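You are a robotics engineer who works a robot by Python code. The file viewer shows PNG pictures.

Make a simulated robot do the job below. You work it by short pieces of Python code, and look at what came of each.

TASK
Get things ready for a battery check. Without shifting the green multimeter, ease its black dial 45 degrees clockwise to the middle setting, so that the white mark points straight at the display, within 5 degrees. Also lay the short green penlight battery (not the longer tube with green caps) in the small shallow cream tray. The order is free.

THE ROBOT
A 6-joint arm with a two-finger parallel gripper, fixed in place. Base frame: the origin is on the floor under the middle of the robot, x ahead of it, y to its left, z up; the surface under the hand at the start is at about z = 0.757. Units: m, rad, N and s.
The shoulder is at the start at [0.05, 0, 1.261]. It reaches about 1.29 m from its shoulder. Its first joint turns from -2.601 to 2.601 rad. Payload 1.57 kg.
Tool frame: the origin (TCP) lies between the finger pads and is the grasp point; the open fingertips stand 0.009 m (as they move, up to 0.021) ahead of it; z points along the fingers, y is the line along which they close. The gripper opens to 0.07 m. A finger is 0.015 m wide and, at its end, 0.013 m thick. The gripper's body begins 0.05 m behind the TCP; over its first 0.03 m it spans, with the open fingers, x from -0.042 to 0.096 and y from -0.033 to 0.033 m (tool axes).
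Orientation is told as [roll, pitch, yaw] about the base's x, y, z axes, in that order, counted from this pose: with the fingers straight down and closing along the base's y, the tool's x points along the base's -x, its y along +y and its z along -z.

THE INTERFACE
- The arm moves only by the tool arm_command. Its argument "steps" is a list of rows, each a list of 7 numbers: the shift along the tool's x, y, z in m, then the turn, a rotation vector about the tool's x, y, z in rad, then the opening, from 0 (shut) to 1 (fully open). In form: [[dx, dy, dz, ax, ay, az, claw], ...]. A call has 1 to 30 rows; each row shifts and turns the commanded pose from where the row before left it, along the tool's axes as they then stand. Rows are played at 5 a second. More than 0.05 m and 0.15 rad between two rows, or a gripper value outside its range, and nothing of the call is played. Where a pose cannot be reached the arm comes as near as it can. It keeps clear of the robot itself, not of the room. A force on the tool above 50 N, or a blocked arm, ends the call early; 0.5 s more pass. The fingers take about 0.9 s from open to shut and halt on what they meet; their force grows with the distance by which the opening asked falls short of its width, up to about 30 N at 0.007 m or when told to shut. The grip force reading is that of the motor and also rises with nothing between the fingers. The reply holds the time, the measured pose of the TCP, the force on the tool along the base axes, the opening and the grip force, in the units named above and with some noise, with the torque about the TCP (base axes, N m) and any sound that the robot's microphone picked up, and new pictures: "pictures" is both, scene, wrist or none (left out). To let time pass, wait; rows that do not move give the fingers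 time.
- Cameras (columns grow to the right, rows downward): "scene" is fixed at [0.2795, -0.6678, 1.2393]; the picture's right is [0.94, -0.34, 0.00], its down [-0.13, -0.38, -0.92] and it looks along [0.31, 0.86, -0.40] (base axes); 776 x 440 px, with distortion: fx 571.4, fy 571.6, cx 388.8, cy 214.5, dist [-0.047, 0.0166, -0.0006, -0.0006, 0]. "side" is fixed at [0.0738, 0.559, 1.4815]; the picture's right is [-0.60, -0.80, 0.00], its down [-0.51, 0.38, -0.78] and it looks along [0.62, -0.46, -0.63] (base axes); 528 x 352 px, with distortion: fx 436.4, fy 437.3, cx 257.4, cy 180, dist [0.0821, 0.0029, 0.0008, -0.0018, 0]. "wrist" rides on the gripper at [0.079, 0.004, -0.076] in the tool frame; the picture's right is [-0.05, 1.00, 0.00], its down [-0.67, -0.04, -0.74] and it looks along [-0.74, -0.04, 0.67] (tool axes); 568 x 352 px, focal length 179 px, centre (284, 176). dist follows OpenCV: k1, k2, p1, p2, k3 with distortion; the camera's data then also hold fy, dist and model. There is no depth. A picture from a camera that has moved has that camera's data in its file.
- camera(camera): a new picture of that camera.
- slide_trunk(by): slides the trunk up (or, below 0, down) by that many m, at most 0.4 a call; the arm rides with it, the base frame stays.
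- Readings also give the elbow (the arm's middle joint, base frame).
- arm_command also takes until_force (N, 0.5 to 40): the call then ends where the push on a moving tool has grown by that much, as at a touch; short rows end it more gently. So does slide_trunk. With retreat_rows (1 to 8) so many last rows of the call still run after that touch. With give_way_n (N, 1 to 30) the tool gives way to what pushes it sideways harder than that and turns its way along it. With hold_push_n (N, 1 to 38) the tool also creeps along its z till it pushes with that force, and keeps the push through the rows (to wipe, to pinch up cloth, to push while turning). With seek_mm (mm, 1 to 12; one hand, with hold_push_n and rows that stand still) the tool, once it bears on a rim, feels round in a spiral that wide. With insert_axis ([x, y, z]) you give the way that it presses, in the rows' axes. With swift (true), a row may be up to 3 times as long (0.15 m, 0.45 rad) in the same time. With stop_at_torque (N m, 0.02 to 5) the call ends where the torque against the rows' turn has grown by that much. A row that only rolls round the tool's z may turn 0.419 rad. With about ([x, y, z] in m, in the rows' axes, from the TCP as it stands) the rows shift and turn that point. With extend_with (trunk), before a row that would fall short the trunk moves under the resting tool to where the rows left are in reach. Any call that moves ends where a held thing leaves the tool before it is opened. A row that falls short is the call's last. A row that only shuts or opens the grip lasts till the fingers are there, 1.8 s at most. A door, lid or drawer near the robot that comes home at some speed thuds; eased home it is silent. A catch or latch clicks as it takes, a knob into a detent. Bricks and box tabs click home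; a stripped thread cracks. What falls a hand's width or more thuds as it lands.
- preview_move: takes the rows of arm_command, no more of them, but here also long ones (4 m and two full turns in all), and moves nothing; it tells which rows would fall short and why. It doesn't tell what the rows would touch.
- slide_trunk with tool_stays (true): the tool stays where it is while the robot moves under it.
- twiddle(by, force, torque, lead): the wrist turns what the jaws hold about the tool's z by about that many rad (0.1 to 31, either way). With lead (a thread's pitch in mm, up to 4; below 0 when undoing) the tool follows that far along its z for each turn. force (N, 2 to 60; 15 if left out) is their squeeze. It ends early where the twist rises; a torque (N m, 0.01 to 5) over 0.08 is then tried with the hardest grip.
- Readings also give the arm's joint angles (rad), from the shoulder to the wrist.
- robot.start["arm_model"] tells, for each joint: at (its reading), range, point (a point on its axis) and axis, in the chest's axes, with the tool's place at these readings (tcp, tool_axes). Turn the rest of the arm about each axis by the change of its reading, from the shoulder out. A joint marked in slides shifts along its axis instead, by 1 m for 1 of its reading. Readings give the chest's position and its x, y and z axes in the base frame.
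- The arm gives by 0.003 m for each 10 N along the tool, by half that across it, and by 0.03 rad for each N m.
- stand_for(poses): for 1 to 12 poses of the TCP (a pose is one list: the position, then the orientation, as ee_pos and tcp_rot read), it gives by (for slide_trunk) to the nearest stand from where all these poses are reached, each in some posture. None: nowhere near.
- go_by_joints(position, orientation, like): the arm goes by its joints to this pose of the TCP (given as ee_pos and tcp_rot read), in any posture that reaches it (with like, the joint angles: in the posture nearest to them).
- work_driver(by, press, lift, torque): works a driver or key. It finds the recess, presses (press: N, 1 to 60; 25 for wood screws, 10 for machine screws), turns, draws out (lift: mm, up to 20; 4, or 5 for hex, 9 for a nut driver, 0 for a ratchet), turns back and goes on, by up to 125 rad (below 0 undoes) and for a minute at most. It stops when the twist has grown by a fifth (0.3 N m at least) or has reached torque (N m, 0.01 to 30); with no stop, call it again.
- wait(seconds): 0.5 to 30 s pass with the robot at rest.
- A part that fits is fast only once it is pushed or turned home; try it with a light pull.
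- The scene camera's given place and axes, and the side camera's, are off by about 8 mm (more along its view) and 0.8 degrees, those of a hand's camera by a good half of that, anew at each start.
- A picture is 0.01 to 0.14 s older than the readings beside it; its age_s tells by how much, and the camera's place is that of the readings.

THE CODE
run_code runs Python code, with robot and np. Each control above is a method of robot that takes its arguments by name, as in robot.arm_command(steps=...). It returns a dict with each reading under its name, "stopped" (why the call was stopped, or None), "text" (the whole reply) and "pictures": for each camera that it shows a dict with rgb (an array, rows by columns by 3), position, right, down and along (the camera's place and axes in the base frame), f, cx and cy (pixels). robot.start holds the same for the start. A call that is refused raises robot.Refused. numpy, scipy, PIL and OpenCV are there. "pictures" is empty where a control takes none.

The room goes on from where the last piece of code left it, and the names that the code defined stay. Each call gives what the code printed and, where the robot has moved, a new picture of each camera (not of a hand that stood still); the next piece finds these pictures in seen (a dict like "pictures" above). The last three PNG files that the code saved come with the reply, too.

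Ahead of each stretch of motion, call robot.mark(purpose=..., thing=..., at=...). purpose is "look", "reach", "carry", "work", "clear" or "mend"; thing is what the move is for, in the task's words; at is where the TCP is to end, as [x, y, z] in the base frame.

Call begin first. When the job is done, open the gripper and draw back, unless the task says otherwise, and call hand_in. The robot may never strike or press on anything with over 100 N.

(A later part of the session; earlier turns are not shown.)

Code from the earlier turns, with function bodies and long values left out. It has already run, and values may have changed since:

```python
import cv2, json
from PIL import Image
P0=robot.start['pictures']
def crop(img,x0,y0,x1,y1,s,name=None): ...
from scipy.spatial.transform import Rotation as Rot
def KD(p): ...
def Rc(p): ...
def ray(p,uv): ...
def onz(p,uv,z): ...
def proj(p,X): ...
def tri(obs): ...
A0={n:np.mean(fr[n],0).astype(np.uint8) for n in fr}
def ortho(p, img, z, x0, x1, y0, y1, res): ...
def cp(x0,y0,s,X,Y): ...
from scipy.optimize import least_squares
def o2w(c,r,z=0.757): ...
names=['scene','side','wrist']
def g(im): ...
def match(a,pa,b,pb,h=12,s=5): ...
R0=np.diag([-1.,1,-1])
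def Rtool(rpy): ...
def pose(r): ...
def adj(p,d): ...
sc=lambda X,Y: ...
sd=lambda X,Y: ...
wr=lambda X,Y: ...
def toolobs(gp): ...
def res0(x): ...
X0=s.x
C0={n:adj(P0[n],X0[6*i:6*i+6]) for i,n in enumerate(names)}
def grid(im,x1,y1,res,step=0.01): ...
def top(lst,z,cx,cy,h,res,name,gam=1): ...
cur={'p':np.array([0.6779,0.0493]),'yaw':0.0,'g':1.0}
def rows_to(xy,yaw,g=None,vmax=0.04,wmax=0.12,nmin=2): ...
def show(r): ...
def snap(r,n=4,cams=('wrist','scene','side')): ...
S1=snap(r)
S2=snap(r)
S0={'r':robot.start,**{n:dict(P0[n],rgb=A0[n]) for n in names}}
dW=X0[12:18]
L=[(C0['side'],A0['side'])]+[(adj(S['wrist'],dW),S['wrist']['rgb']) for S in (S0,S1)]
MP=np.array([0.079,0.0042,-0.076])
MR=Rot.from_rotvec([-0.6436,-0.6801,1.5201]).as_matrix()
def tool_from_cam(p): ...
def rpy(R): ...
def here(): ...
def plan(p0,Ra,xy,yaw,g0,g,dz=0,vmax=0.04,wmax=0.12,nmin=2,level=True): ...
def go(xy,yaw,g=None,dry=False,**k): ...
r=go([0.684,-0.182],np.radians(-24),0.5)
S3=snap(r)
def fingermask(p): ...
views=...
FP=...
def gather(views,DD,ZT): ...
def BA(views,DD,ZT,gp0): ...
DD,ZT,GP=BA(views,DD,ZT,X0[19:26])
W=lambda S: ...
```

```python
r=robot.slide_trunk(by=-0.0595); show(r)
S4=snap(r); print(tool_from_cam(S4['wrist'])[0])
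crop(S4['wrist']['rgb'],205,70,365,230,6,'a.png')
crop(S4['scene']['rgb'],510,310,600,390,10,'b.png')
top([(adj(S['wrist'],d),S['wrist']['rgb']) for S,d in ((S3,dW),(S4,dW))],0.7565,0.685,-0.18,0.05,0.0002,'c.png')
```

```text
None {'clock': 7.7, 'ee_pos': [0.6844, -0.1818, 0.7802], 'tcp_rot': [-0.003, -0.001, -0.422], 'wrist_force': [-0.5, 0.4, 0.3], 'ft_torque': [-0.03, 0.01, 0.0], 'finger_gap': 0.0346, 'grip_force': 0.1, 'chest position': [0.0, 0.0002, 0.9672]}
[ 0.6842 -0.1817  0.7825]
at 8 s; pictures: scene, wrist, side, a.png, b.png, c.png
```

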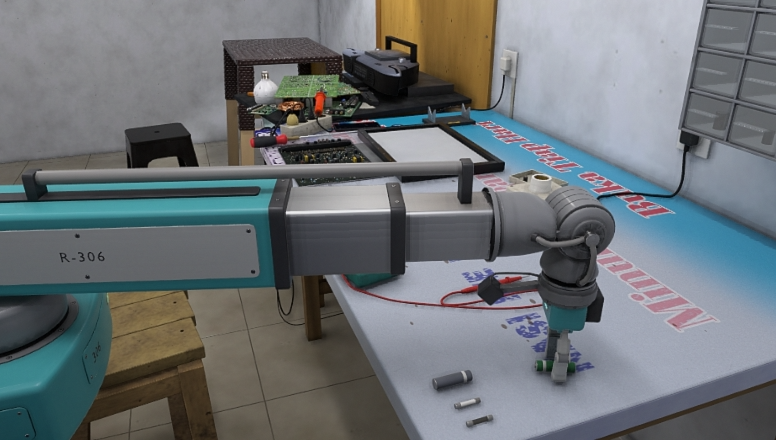

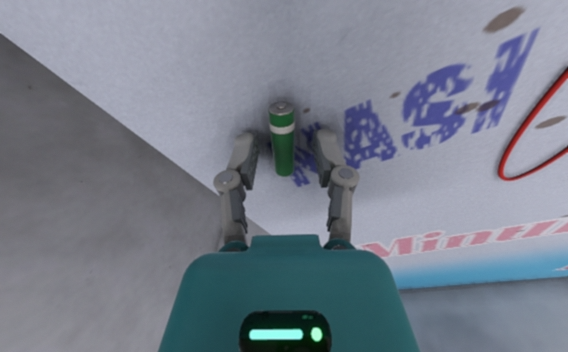

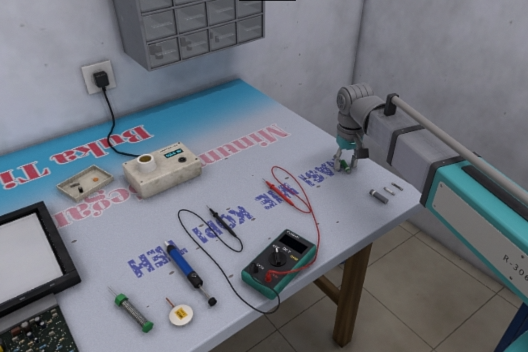

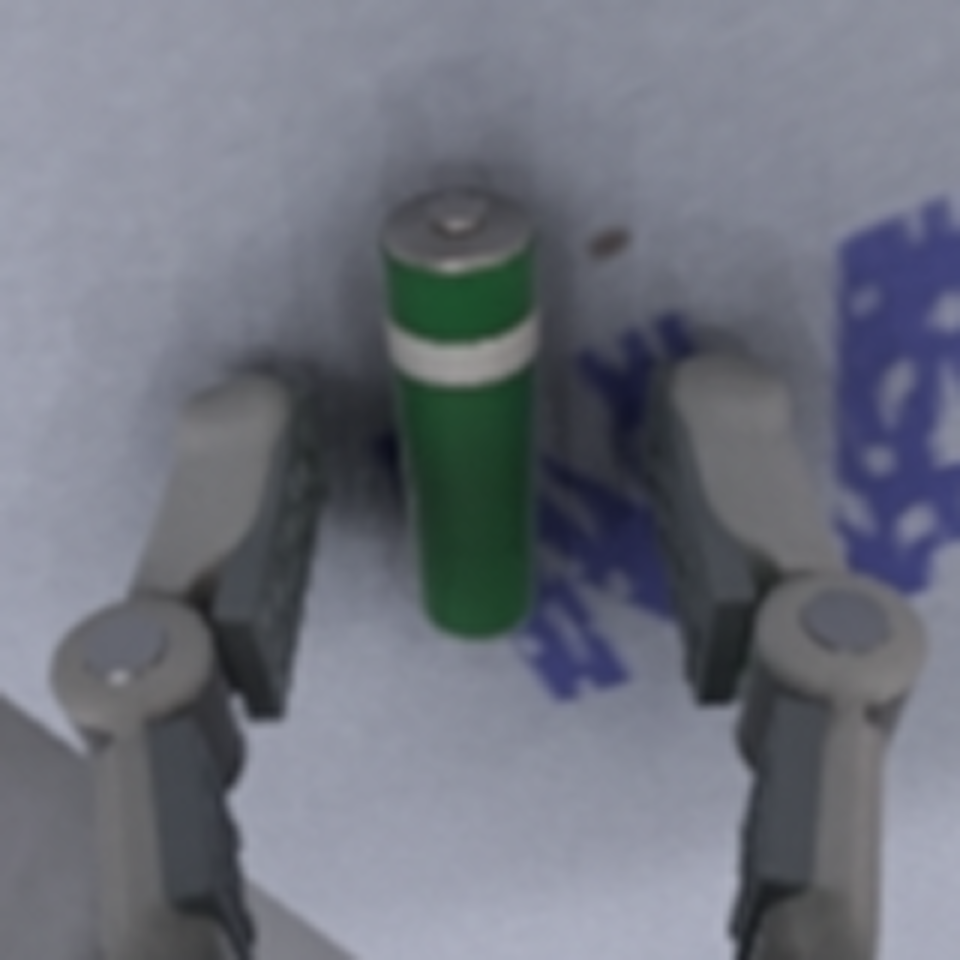

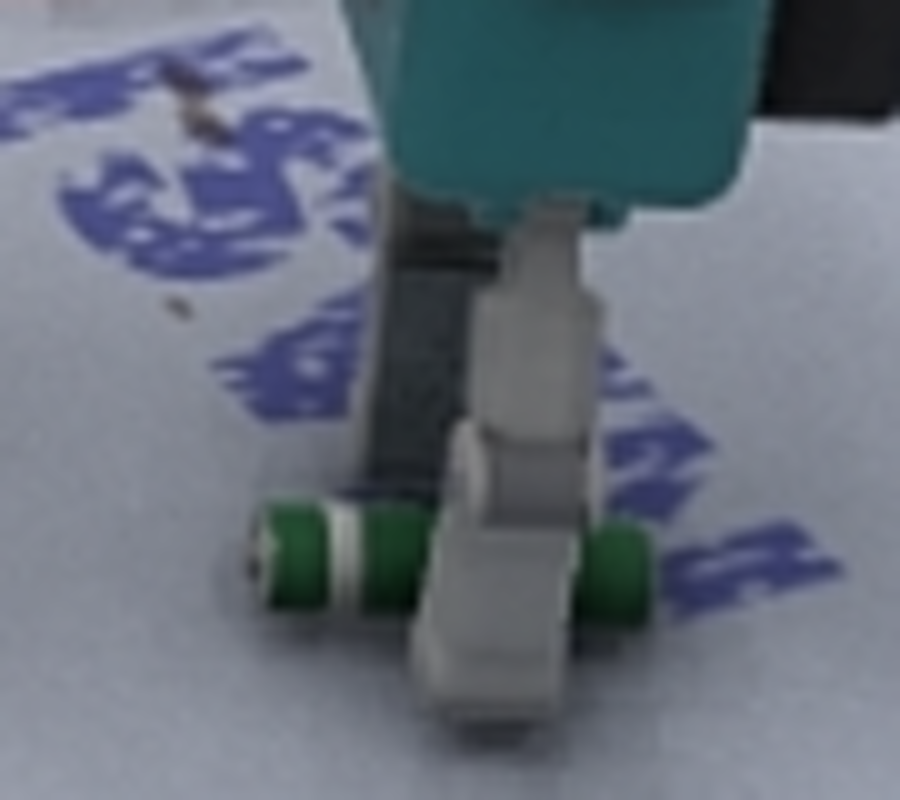

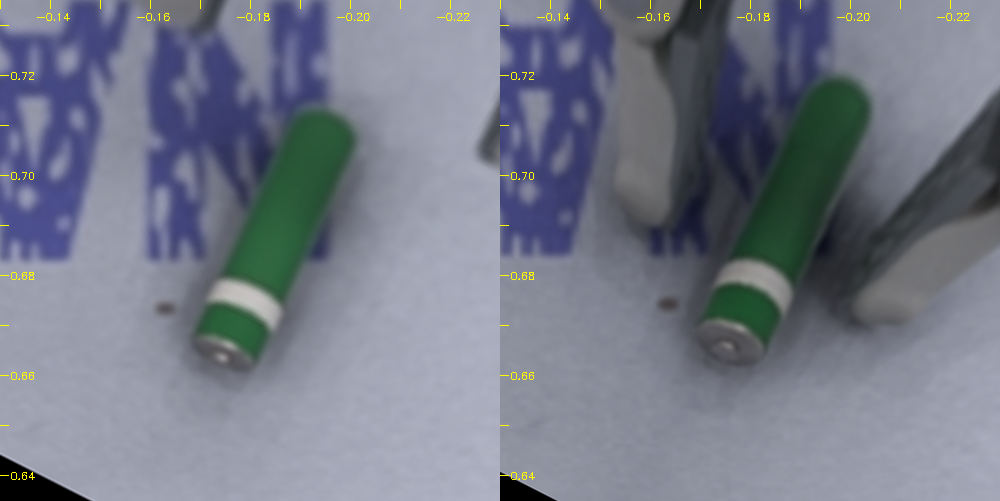

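```python
r=robot.arm_command(steps=[[0,0,0,0,0,0,0.3],[0,0,0,0,0,0,0.11],[0,0,0,0,0,0,0.11]]); show(r); cur['g']=0.11
S5=snap(r); print(tool_from_cam(S5['wrist'])[0])
crop(S5['wrist']['rgb'],205,70,365,230,6,'a.png')
crop(S5['scene']['rgb'],510,310,600,390,10,'b.png')
```

```text
None {'clock': 9.2, 'ee_pos': [0.6846, -0.1818, 0.7802], 'tcp_rot': [-0.003, -0.001, -0.422], 'wrist_force': [-0.1, -0.5, -0.2], 'ft_torque': [-0.01, 0.0, 0.0], 'finger_gap': 0.0137, 'grip_force': 17.8, 'chest position': [0.0, 0.0002, 0.9672]}
[ 0.6844 -0.1817  0.7824]
at 9 s; pictures: scene, wrist, side, a.png, b.png
```

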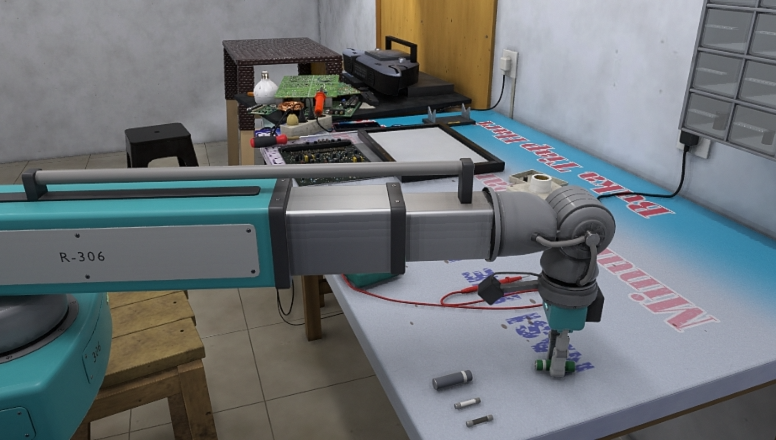

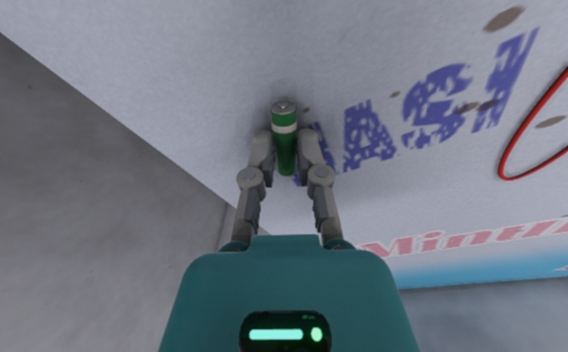

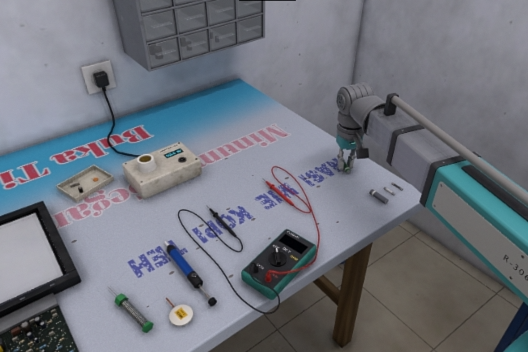

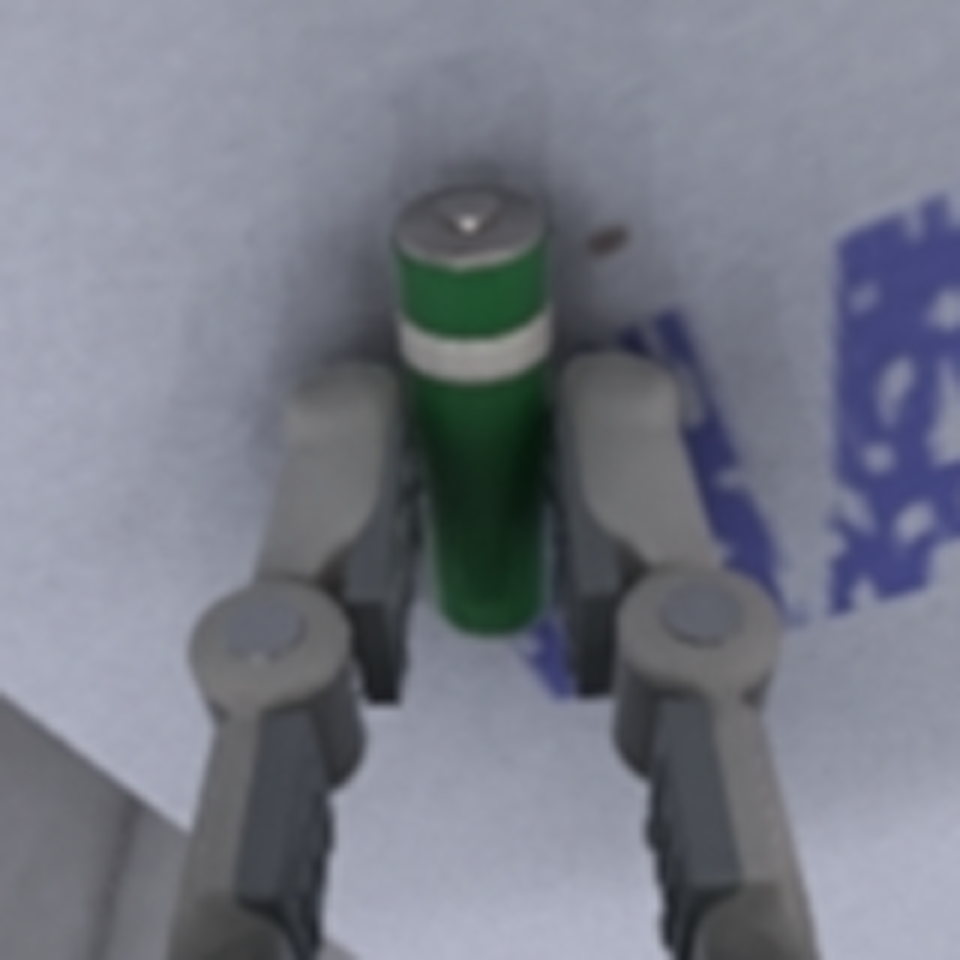

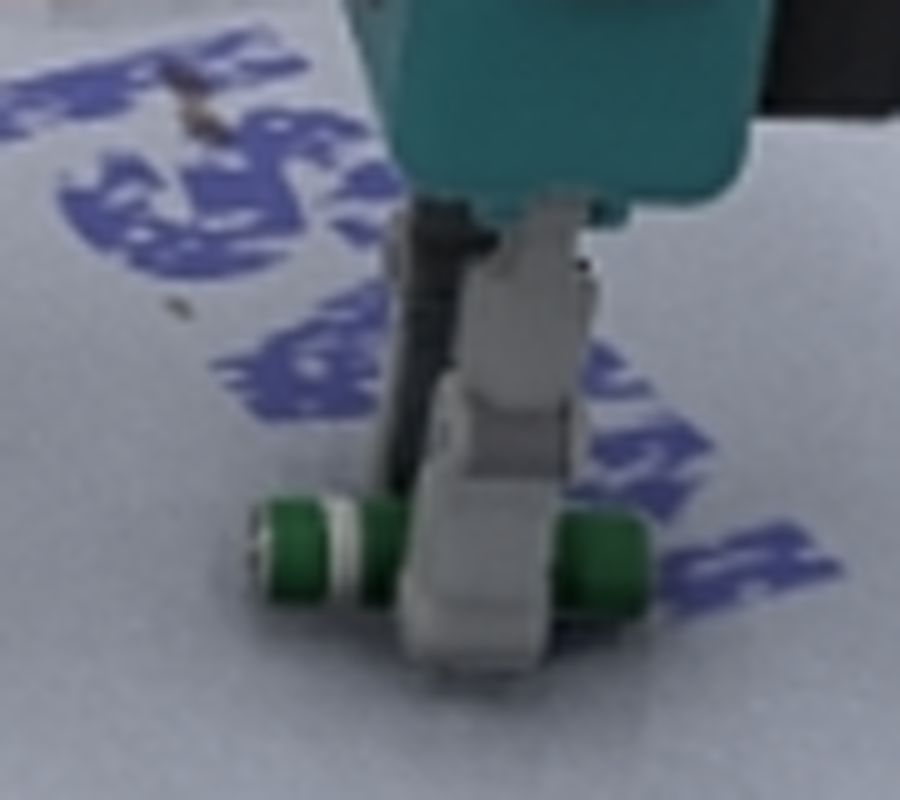

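```python
robot.mark(purpose='carry',thing='green penlight battery',at=[1.036,0.386,0.783])
r=robot.slide_trunk(by=0.105); show(r)
S6=snap(r,cams=('wrist',))
assert r['finger_gap']>0.012
rows=go([1.036,0.386],np.radians(14),dry=True,vmax=0.045); print(len(rows))
r=go([1.036,0.386],np.radians(14),vmax=0.045)
S7=snap(r)
crop(S7['wrist']['rgb'],185,20,385,220,5,'a.png')
top([(adj(S7['wrist'],dW),S7['wrist']['rgb'])],0.760,1.04,0.39,0.08,0.0002,'b.png')
```

```text
None {'clock': 10.9, 'ee_pos': [0.6844, -0.1819, 0.8857], 'tcp_rot': [-0.003, -0.001, -0.422], 'wrist_force': [0.4, 0.2, -0.4], 'ft_torque': [0.02, 0.01, 0.03], 'finger_gap': 0.0137, 'grip_force': 17.8, 'chest position': [0.0002, -0.0004, 1.071]}
0 would fall short: row 14 (row 14: the arm can't take that pose from this posture; short by 0.01 m and 0.017 rad; another posture of the arm reaches the last pose; with extend_with the robot looks for a place from which the rows are in reach)
0.0005 would fall short: row 14 (row 14: the arm can't take that pose from this posture; short by 0.02 m and 0.017 rad; another posture of the arm reaches the last pose; with extend_with the robot looks for a place from which the rows are in reach)
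-0.0005 would fall short: row 14 (row 14: the arm can't take that pose from this posture; short by 0.01 m and 0.017 rad; another posture of the arm reaches the last pose; with extend_with the robot looks for a place from which the rows are in reach)
0.001 would fall short: row 14 (row 14: the arm can't take that pose from this posture; short by 0.029 m and 0.035 rad; another posture of the arm reaches the last pose; with extend_with the robot looks for a place from which the rows are in reach)
-0.001 would fall short: row 16, 20 (row 16: the arm can't take that pose from this posture; short by 0.026 m and 0.017 rad; another posture of the arm reaches the last pose; with extend_with the robot looks for a place from which the rows are in reach)
0.002 would fall short: row 14 (row 14: the arm can't take that pose from this posture; short by 0.039 m and 0.035 rad; no clear posture reaches the last pose from here; with extend_with the robot looks for a place from which the rows are in reach)
22
0 would fall short: row 14 (row 14: the arm can't take that pose from this posture; short by 0.01 m and 0.017 rad; another posture of the arm reaches the last pose; with extend_with the robot looks for a place from which the rows are in reach)
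0.0005 would fall short: row 14 (row 14: the arm can't take that pose from this posture; short by 0.02 m and 0.017 rad; another posture of the arm reaches the last pose; with extend_with the robot looks for a place from which the rows are in reach)
-0.0005 would fall short: row 14 (row 14: the arm can't take that pose from this posture; short by 0.01 m and 0.017 rad; another posture of the arm reaches the last pose; with extend_with the robot looks for a place from which the rows are in reach)
0.001 would fall short: row 14 (row 14: the arm can't take that pose from this posture; short by 0.029 m and 0.035 rad; another posture of the arm reaches the last pose; with extend_with the robot looks for a place from which the rows are in reach)
-0.001 would fall short: row 16, 20 (row 16: the arm can't take that pose from this posture; short by 0.026 m and 0.017 rad; another posture of the arm reaches the last pose; with extend_with the robot looks for a place from which the rows are in reach)
0.002 would fall short: row 14 (row 14: the arm can't take that pose from this posture; short by 0.039 m and 0.035 rad; no clear posture reaches the last pose from here; with extend_with the robot looks for a place from which the rows are in reach)
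None {'clock': 13.0, 'ee_pos': [0.7906, -0.0135, 0.8862], 'tcp_rot': [-0.005, 0.0, -0.227], 'wrist_force': [-0.1, -0.3, -0.3], 'ft_torque': [0.02, 0.0, 0.01], 'finger_gap': 0.0137, 'grip_force': 18.2, 'chest position': [0.0002, -0.0006, 1.0709]}
clock: 13.0
ee_pos: [0.7906, -0.0135, 0.8862]
tcp_rot: [-0.005, 0.0, -0.227]
wrist_force: [-0.1, -0.3, -0.3]
ft_torque: [0.02, 0.0, 0.01]
finger_gap: 0.0137
grip_force: 18.2
joint angles: [0.017, 0.0, 0.141, 0.119, -0.005, -1.573, 0.211]
elbow: [0.6914, -0.0101, 1.0733]
out of reach, approached as far as the arm can: row 8 (row 8: the arm can't take that pose from this posture; short by 0.011 m and 0.017 rad)
joints allow a turn about the tool's z of: [2.793, -3.142]
trunk travel left (down, up): [-0.567, 0.403]
chest position: [0.0002, -0.0006, 1.0709]
chest axes: [[1.0, 0.0, -0.0001], [0.0, 1.0, 0.0002], [0.0001, -0.0002, 1.0]]
Traceback (most recent call last):
  File "code15", line 7, in <module>
    r=go([1.036,0.386],np.radians(14),vmax=0.045)
  File "code11", line 29, in go
    if 'out of reach' in r['text']: print(r['text']); raise RuntimeError('fell short')
                                                      ^^^^^^^^^^^^^^^^^^^^^^^^^^^^^^^^
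RuntimeError: fell short
at 13 s; pictures: scene, wrist, side
```

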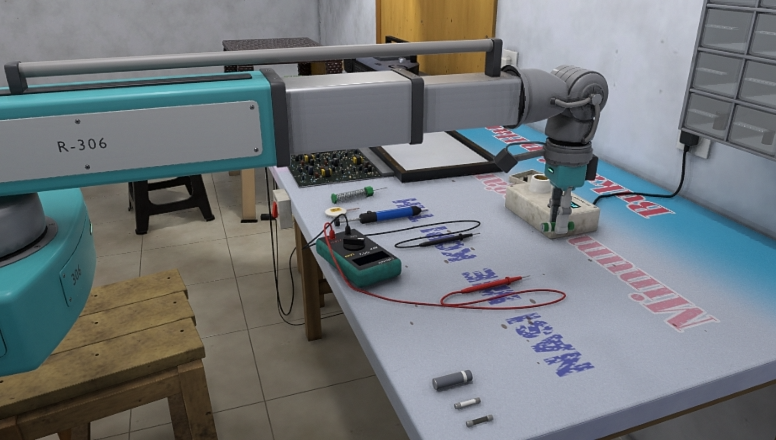

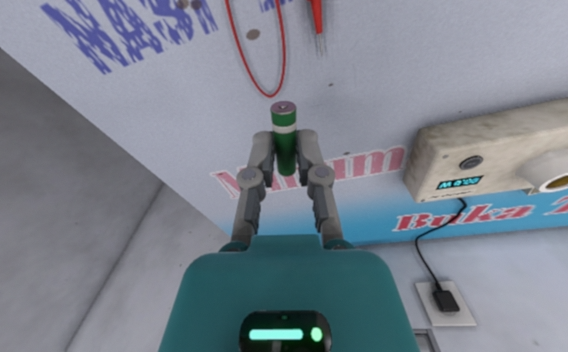

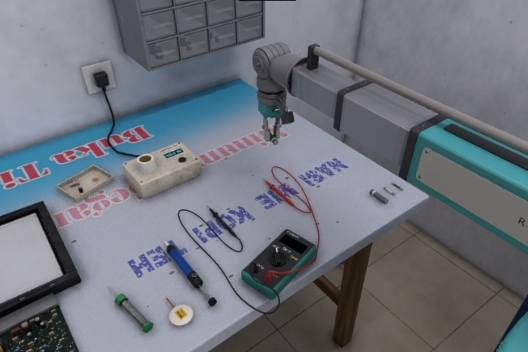

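```python
S6b=snap(None,cams=('wrist',))
for dz in (-0.005,-0.003,-0.002,-0.0015,-0.001,-0.0005,0.0005,0.001,0.0015,0.002,0.003,0.005):
    print(dz,robot.preview_move(steps=[[0,0,dz,0,0,0,0.11]])['text'][:110])
p0,Ra=here(); print(p0,rpy(Ra))
for vm in (0.045,0.035,0.025):
  for dz in (-0.003,-0.002,-0.001,0,0.001,0.002,0.003):
    rows=plan(p0,Ra,[1.036,0.386],np.radians(14),0.11,0.11,dz,vmax=vm)
    print(vm,dz,len(rows),robot.preview_move(steps=rows)['text'][:120])
```

```text
-0.005 would fall short: row 1 (row 1: the arm can't take that pose from this posture; short by 0.006 m and 0.0 rad; 
-0.003 would fall short: row 1 (row 1: the arm can't take that pose from this posture; short by 0.004 m and 0.0 rad; 
-0.002 every row is in reach
-0.0015 every row is in reach
-0.001 every row is in reach
-0.0005 every row is in reach
0.0005 every row is in reach
0.001 every row is in reach
0.0015 every row is in reach
0.002 every row is in reach
0.003 every row is in reach
0.005 would fall short: row 1 (row 1: the arm can't take that pose from this posture; short by 0.004 m and 0.0 rad; 
[ 0.7901 -0.0135  0.8874] [-0.0053  0.0004 -0.2261]
0.045 -0.003 16 every row is in reach
0.045 -0.002 16 would fall short: row 14 (row 14: the arm can't take that pose from this posture; short by 0.023 m and 0.017 rad; anothe
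0.045 -0.001 16 would fall short: row 13 (row 13: the arm can't take that pose from this posture; short by 0.031 m and 0.035 rad; no cle
0.045 0 16 would fall short: row 12 (row 12: the arm can't take that pose from this posture; short by 0.034 m and 0.035 rad; no cle
0.045 0.001 16 would fall short: row 8, 14 (row 8: the arm can't take that pose from this posture; short by 0.01 m and 0.017 rad; no cl
0.045 0.002 16 would fall short: row 8, 13 (row 8: the arm can't take that pose from this posture; short by 0.03 m and 0.035 rad; no cl
0.045 0.003 16 would fall short: row 7, 12, 16 (row 7: the arm can't take that pose from this posture; short by 0.01 m and 0.017 rad; n
0.035 -0.003 20 would fall short: row 14 (row 14: the arm can't take that pose from this posture; short by 0.019 m and 0.017 rad; anothe
0.035 -0.002 20 would fall short: row 14 (row 14: the arm can't take that pose from this posture; short by 0.028 m and 0.035 rad; anothe
0.035 -0.001 20 would fall short: row 13 (row 13: the arm can't take that pose from this posture; short by 0.022 m and 0.017 rad; no cle
0.035 0 20 would fall short: row 12, 16 (row 12: the arm can't take that pose from this posture; short by 0.022 m and 0.017 rad; no
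0.035 0.001 20 would fall short: row 8, 14 (row 8: the arm can't take that pose from this posture; short by 0.01 m and 0.017 rad; no cl
0.035 0.002 20 would fall short: row 8, 14 (row 8: the arm can't take that pose from this posture; short by 0.02 m and 0.017 rad; no cl
0.035 0.003 20 would fall short: row 8, 13, 16 (row 8: the arm can't take that pose from this posture; short by 0.03 m and 0.035 rad; n
0.025 -0.003 28 would fall short: row 14 (row 14: the arm can't take that pose from this posture; short by 0.011 m and 0.017 rad; anothe
0.025 -0.002 28 would fall short: row 14 (row 14: the arm can't take that pose from this posture; short by 0.022 m and 0.017 rad; anothe
0.025 -0.001 28 would fall short: row 14 (row 14: the arm can't take that pose from this posture; short by 0.022 m and 0.017 rad; no cle
0.025 0 28 would fall short: row 12, 16 (row 12: the arm can't take that pose from this posture; short by 0.012 m and 0.017 rad; no
0.025 0.001 28 would fall short: row 12, 16 (row 12: the arm can't take that pose from this posture; short by 0.023 m and 0.017 rad; no
0.025 0.002 28 would fall short: row 10, 14 (row 10: the arm can't take that pose from this posture; short by 0.011 m and 0.017 rad; no
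0.025 0.003 28 would fall short: row 8, 14 (row 8: the arm can't take that pose from this posture; short by 0.009 m and 0.017 rad; no c
at 13 s; pictures: scene, wrist, side
```

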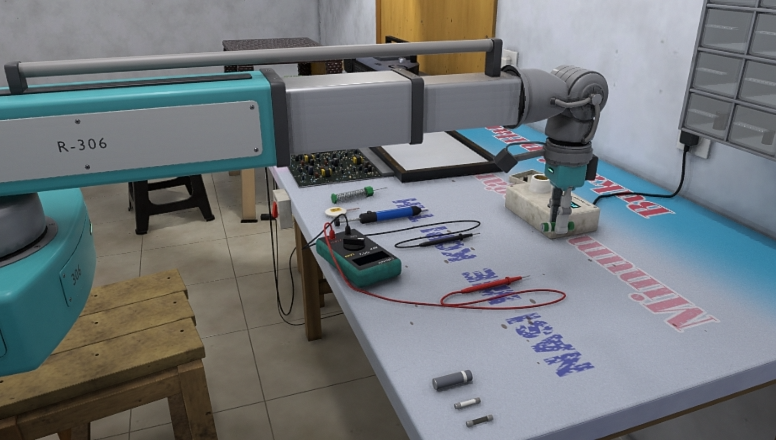

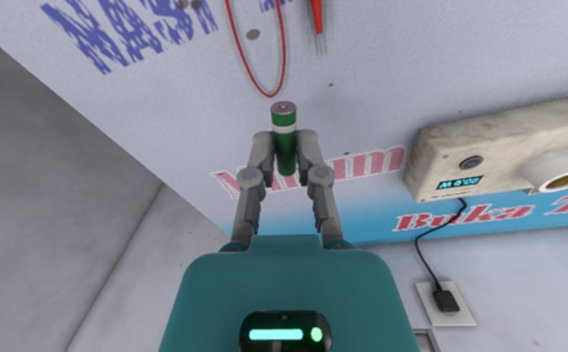

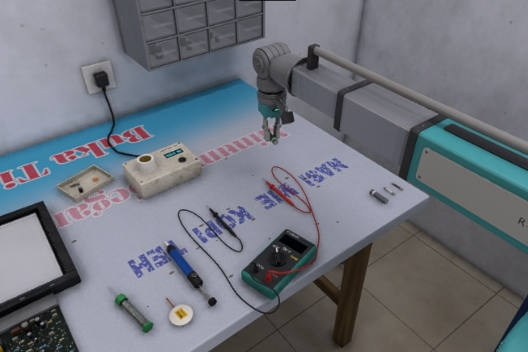

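```python
def like(xy,yaw):
    q1=-np.arctan2(xy[1],xy[0]-0.05); e=np.hypot(xy[0]-0.05,xy[1])-0.4805
    return [float(v) for v in [q1,0,e/2+0.011,e/2-0.011,0,-np.pi/2,-yaw-q1]]
print(like([0.7906,-0.0135],-0.227),like([1.036,0.386],np.radians(14)))
robot.mark(purpose='carry',thing='green penlight battery',at=[1.036,0.386,0.783])
r=robot.go_by_joints(position=[1.036,0.386,0.8855],orientation=[0,0,float(np.radians(14))],like=like([1.036,0.386],np.radians(14))); print(r['text'])
S7=snap(r); p,R=tool_from_cam(S7['wrist']); print(p,rpy(R))
crop(S7['wrist']['rgb'],185,20,385,220,5,'a.png')
top([(adj(S7['wrist'],dW),S7['wrist']['rgb'])],0.760,1.04,0.39,0.08,0.0002,'b.png')
```

```text
[0.018226444844826734, 0.0, 0.14111151595434426, 0.11911151595434426, 0.0, -1.5707963267948966, 0.20877355515517326] [-0.3731406737719487, 0.0, 0.3001817708638197, 0.2781817708638197, 0.0, -1.5707963267948966, 0.12879457849274256]
clock: 15.4
ee_pos: [1.0362, 0.3865, 0.8854]
tcp_rot: [-0.001, 0.002, 0.241]
wrist_force: [0.6, -0.1, 0.0]
ft_torque: [-0.01, -0.03, 0.01]
finger_gap: 0.0137
grip_force: 17.9
joint angles: [-0.374, 0.0, 0.3, 0.279, -0.003, -1.571, 0.134]
elbow: [0.9432, 0.348, 1.0706]
trunk travel left (down, up): [-0.567, 0.403]
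chest position: [-0.0007, -0.0001, 1.0719]
chest axes: [[1.0, 0.0, -0.0002], [0.0, 1.0, -0.0001], [0.0002, 0.0001, 1.0]]
[1.0349 0.3866 0.8864] [-0.0022 -0.0008  0.2425]
at 15 s; pictures: scene, wrist, side, a.png, b.png
```

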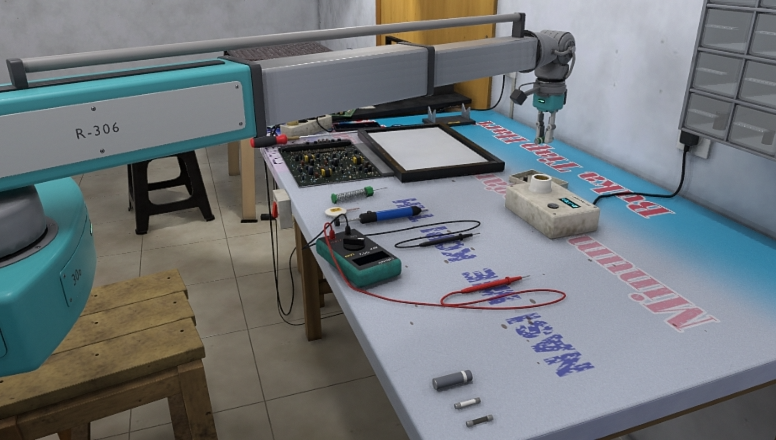

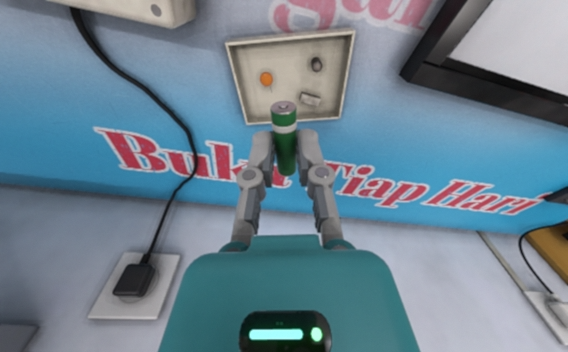

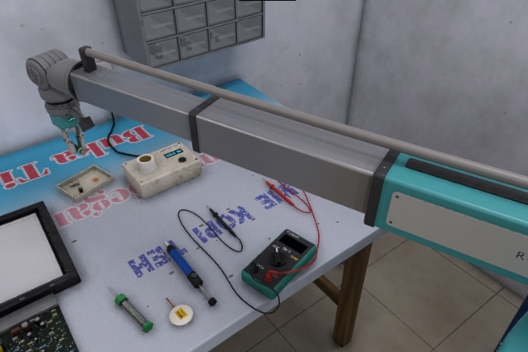

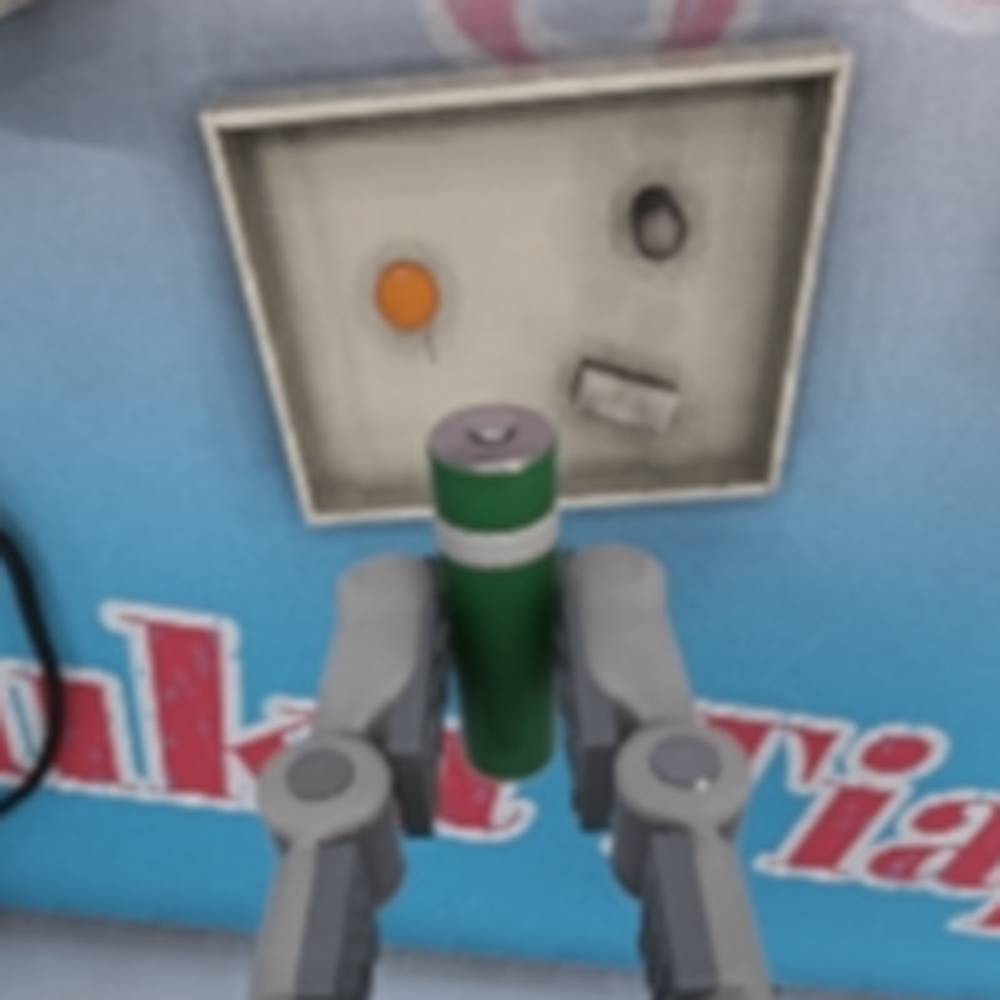

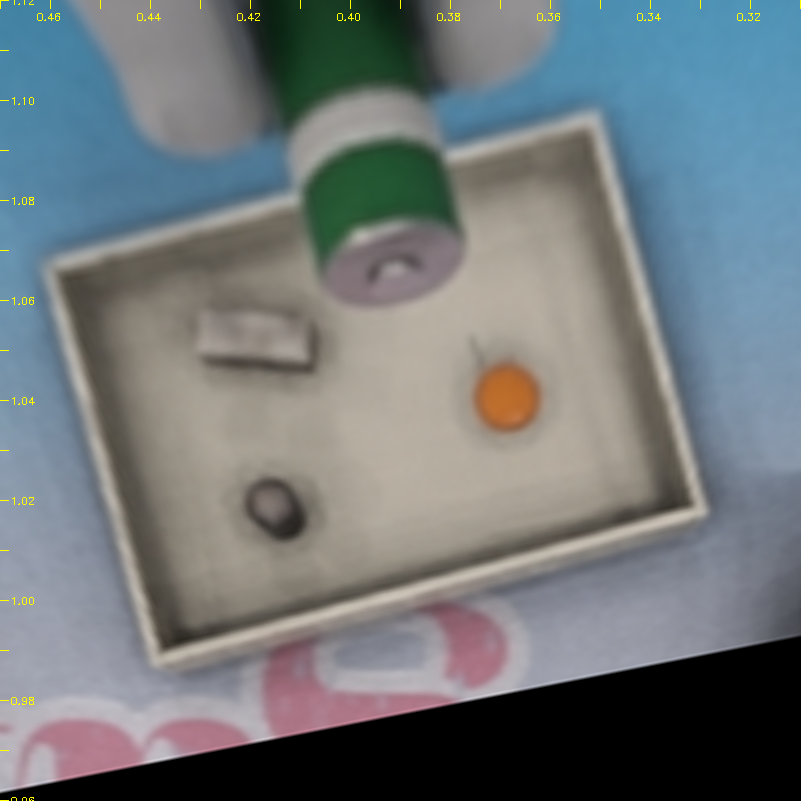

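```python
robot.mark(purpose='carry',thing='green penlight battery',at=[1.037,0.3915,0.783])
Rn=Rtool([0,0,0.242]); d=Rn.T@np.array([0.001,0.005,0])
r=robot.arm_command(steps=[[float(d[0]),float(d[1]),0,0,0,0,0.11]]); show(r)
r=robot.slide_trunk(by=-0.085); show(r)
S8=snap(r); p,R=tool_from_cam(S8['wrist']); print(p,rpy(R))
crop(S8['wrist']['rgb'],185,20,385,220,5,'a.png')
def foot(S,z,name,d=None,cx=1.04,cy=0.39,h=0.06,res=0.00015,gap=0.0137):
    p,R=tool_from_cam(S['wrist']); o=ortho(adj(S['wrist'],dW if d is None else d),S['wrist']['rgb'],z,cx-h,cx+h,cy-h,cy+h,res)
    def poly(pts,c):
        q=np.array([p+R@np.array([a,b,0.02]) for a,b in pts]); px=np.c_[(cy+h-q[:,1])/res,(cx+h-q[:,0])/res]
        cv2.polylines(o,[px.round().astype(np.int32)],True,c,1)
    poly([(-.025,-.007),(.025,-.007),(.025,.007),(-.025,.007)],(255,0,0))
    for s_ in (1,-1): poly([(-.0075,s_*gap/2),(.0075,s_*gap/2),(.0075,s_*(gap/2+.013)),(-.0075,s_*(gap/2+.013))],(0,255,255))
    Image.fromarray(grid(o,cx+h,cy+h,res)).save(name)
foot(S8,0.761,'b.png')
```

```text
None {'clock': 16.0, 'ee_pos': [1.0369, 0.3907, 0.8857], 'tcp_rot': [-0.001, 0.002, 0.241], 'wrist_force': [0.7, -0.3, -0.1], 'ft_torque': [-0.02, 0.01, 0.02], 'finger_gap': 0.0137, 'grip_force': 18.1, 'chest position': [0.0001, -0.0015, 1.0719]}
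None {'clock': 17.5, 'ee_pos': [1.0359, 0.3907, 0.8], 'tcp_rot': [-0.001, 0.002, 0.241], 'wrist_force': [0.7, 1.3, -0.7], 'ft_torque': [-0.01, 0.01, 0.01], 'finger_gap': 0.0137, 'grip_force': 18.1, 'chest position': [0.0008, 0.0003, 0.9866]}
[1.0356 0.3908 0.8003] [-0.003   0.0001  0.2434]
at 17 s; pictures: scene, wrist, side, a.png, b.png
```

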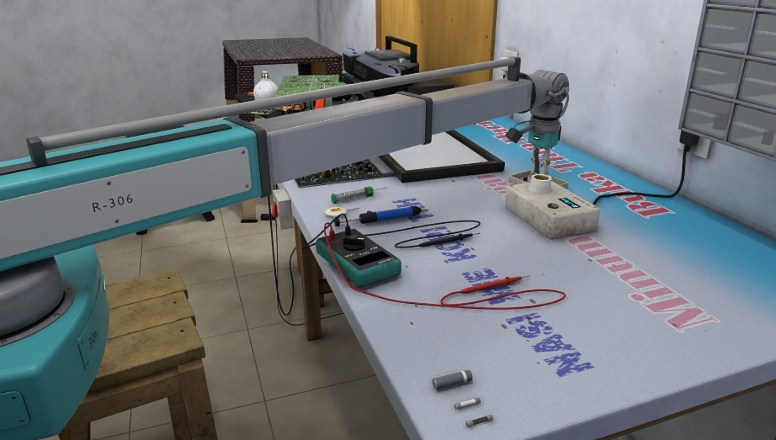

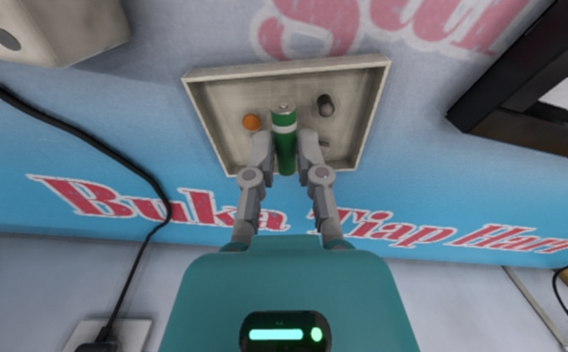

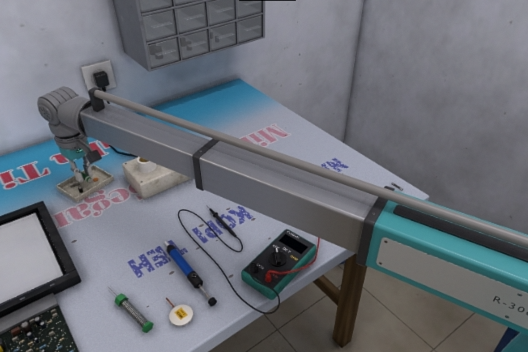

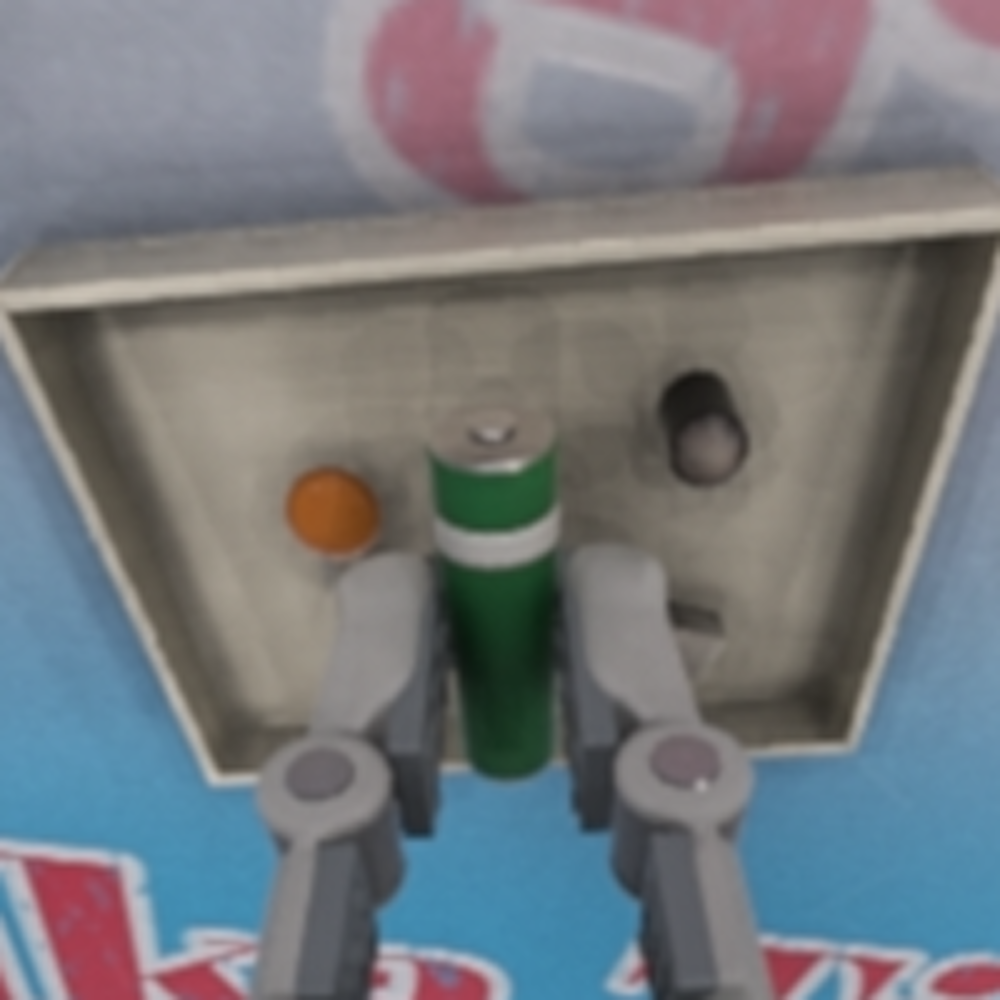

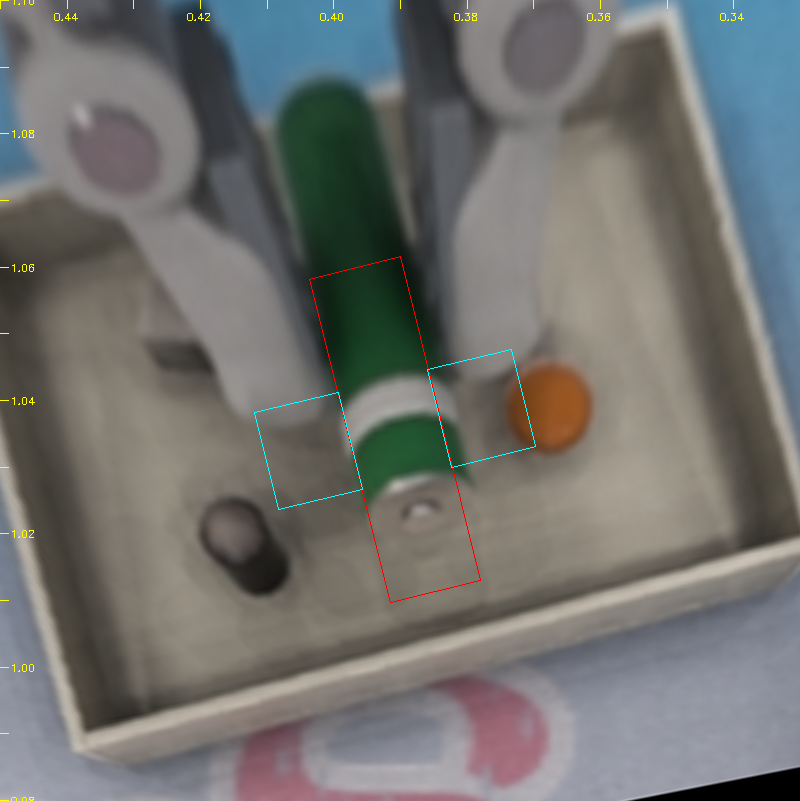

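```python
r=robot.slide_trunk(by=-0.0178,until_force=2.0); print(r['text'])
S9=snap(r); p,R=tool_from_cam(S9['wrist']); print(p,rpy(R))
crop(S9['wrist']['rgb'],185,40,385,240,5,'a.png')
foot(S9,0.761,'b.png')
```

```text
clock: 19.4
ee_pos: [1.0382, 0.391, 0.784]
tcp_rot: [-0.001, 0.0, 0.241]
wrist_force: [-0.7, -1.0, 1.7]
ft_torque: [0.01, -0.02, 0.03]
finger_gap: 0.0137
grip_force: 18.8
joint angles: [-0.377, 0.0, 0.3, 0.281, -0.002, -1.571, 0.138]
elbow: [0.9457, 0.3541, 0.9701]
trunk travel left (down, up): [-0.465, 0.505]
chest position: [-0.0001, 0.0004, 0.9695]
chest axes: [[1.0, 0.0, 0.0], [0.0, 1.0, 0.0], [0.0, 0.0, 1.0]]
stopped: the force on the tool changed by as much as was asked; the commanded pose is now the measured one
[1.037  0.3908 0.7833] [-0.0031 -0.0009  0.2422]
at 19 s; pictures: scene, wrist, side, a.png, b.png
```

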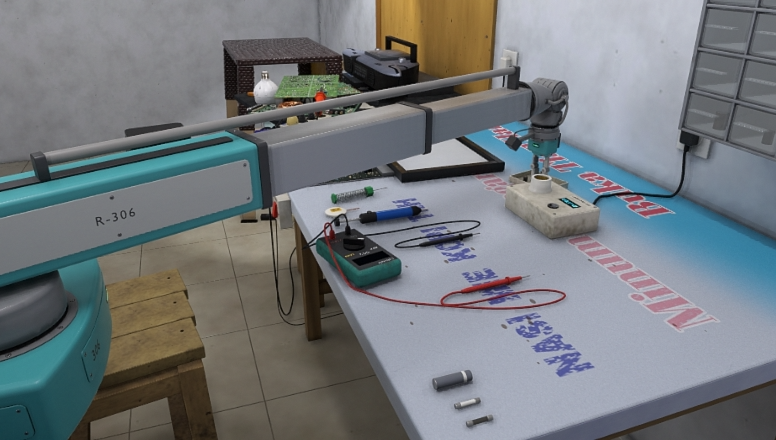

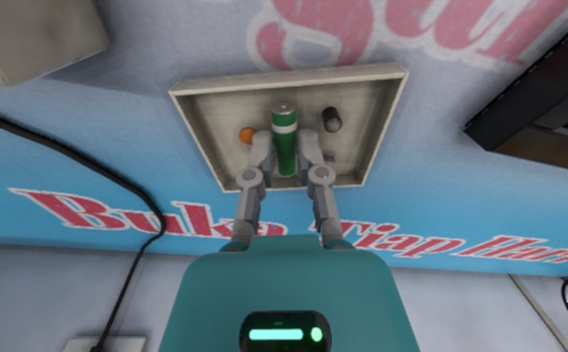

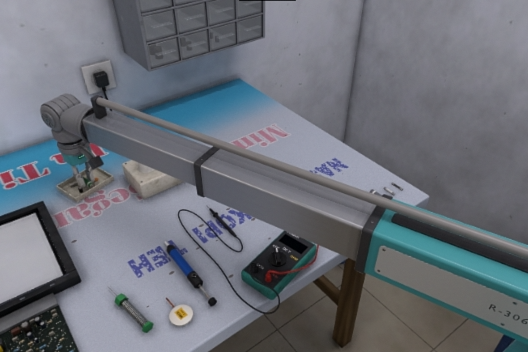

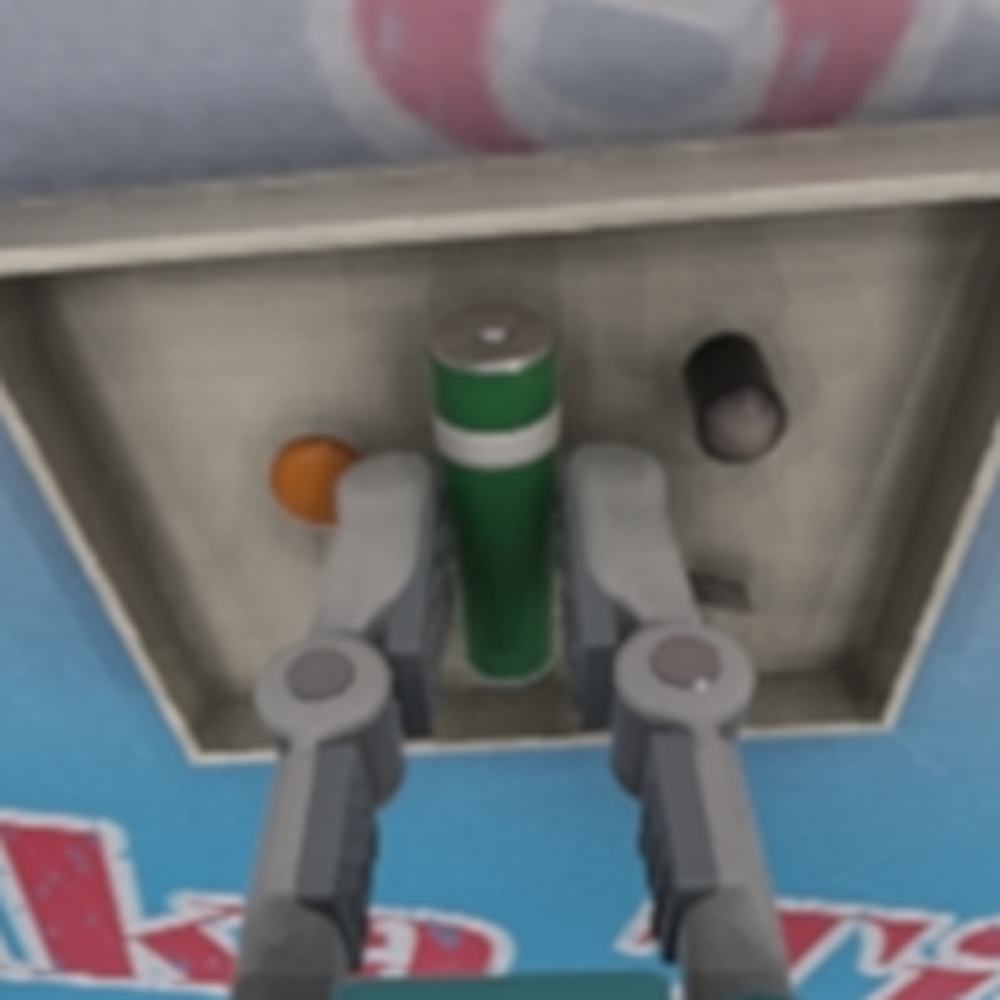

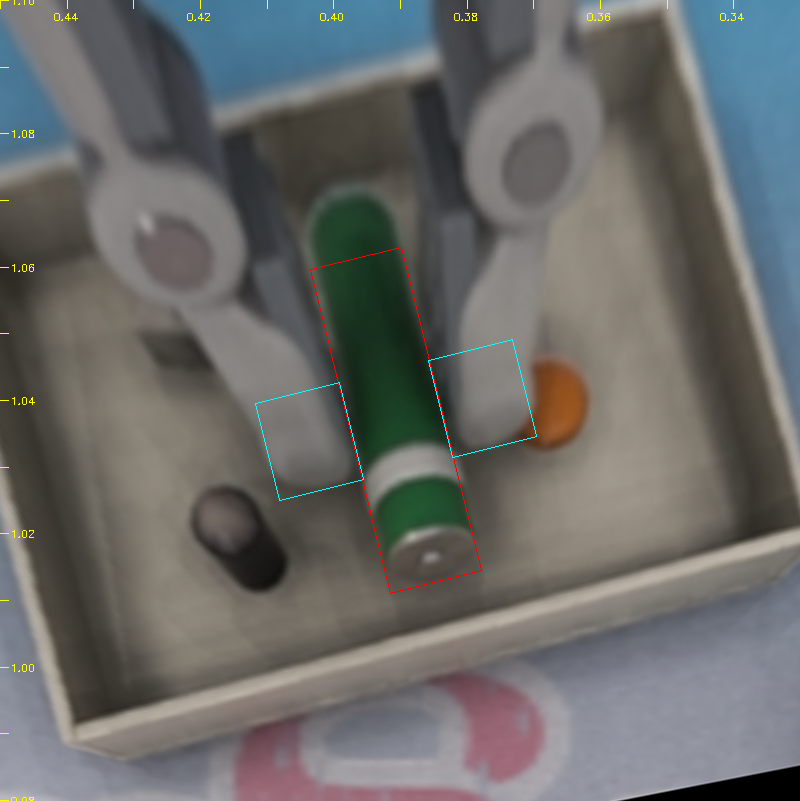

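```python
robot.mark(purpose='clear',thing='green penlight battery',at=[1.037,0.391,0.885])
r=robot.arm_command(steps=[[0,0,0,0,0,0,0.27],[0,0,0,0,0,0,0.27]]); show(r); cur['g']=0.27
assert r['finger_gap']>0.017
r=robot.slide_trunk(by=0.1); show(r)
S10=snap(r,n=8); p,R=tool_from_cam(S10['wrist']); print(p,rpy(R))
crop(S10['wrist']['rgb'],185,20,385,220,5,'a.png')
# the multimeter from the two fixed cameras, at face height and at the ridge's height
LF=[(C0['scene'],A0['scene']),(C0['side'],A0['side'])]
top(LF,0.790,0.52,0.18,0.09,0.00025,'b.png',0.6)
top(LF,0.805,0.525,0.18,0.04,0.000125,'c.png',0.5)
```

```text
None {'clock': 20.1, 'ee_pos': [1.0384, 0.391, 0.7837], 'tcp_rot': [-0.001, 0.002, 0.241], 'wrist_force': [-0.5, -0.3, 0.5], 'ft_torque': [0.02, 0.0, 0.0], 'finger_gap': 0.0188, 'grip_force': 0.1, 'chest position': [0.0001, 0.0005, 0.9694]}
None {'clock': 21.9, 'ee_pos': [1.0388, 0.3907, 0.8823], 'tcp_rot': [-0.001, 0.002, 0.241], 'wrist_force': [0.5, -1.0, -0.7], 'ft_torque': [0.02, -0.02, 0.0], 'finger_gap': 0.0188, 'grip_force': 0.1, 'chest position': [0.001, -0.0001, 1.0687]}
[1.0381 0.3912 0.8825] [-0.0029 -0.0002  0.2424]
at 22 s; pictures: scene, wrist, side, a.png, b.png, c.png
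```

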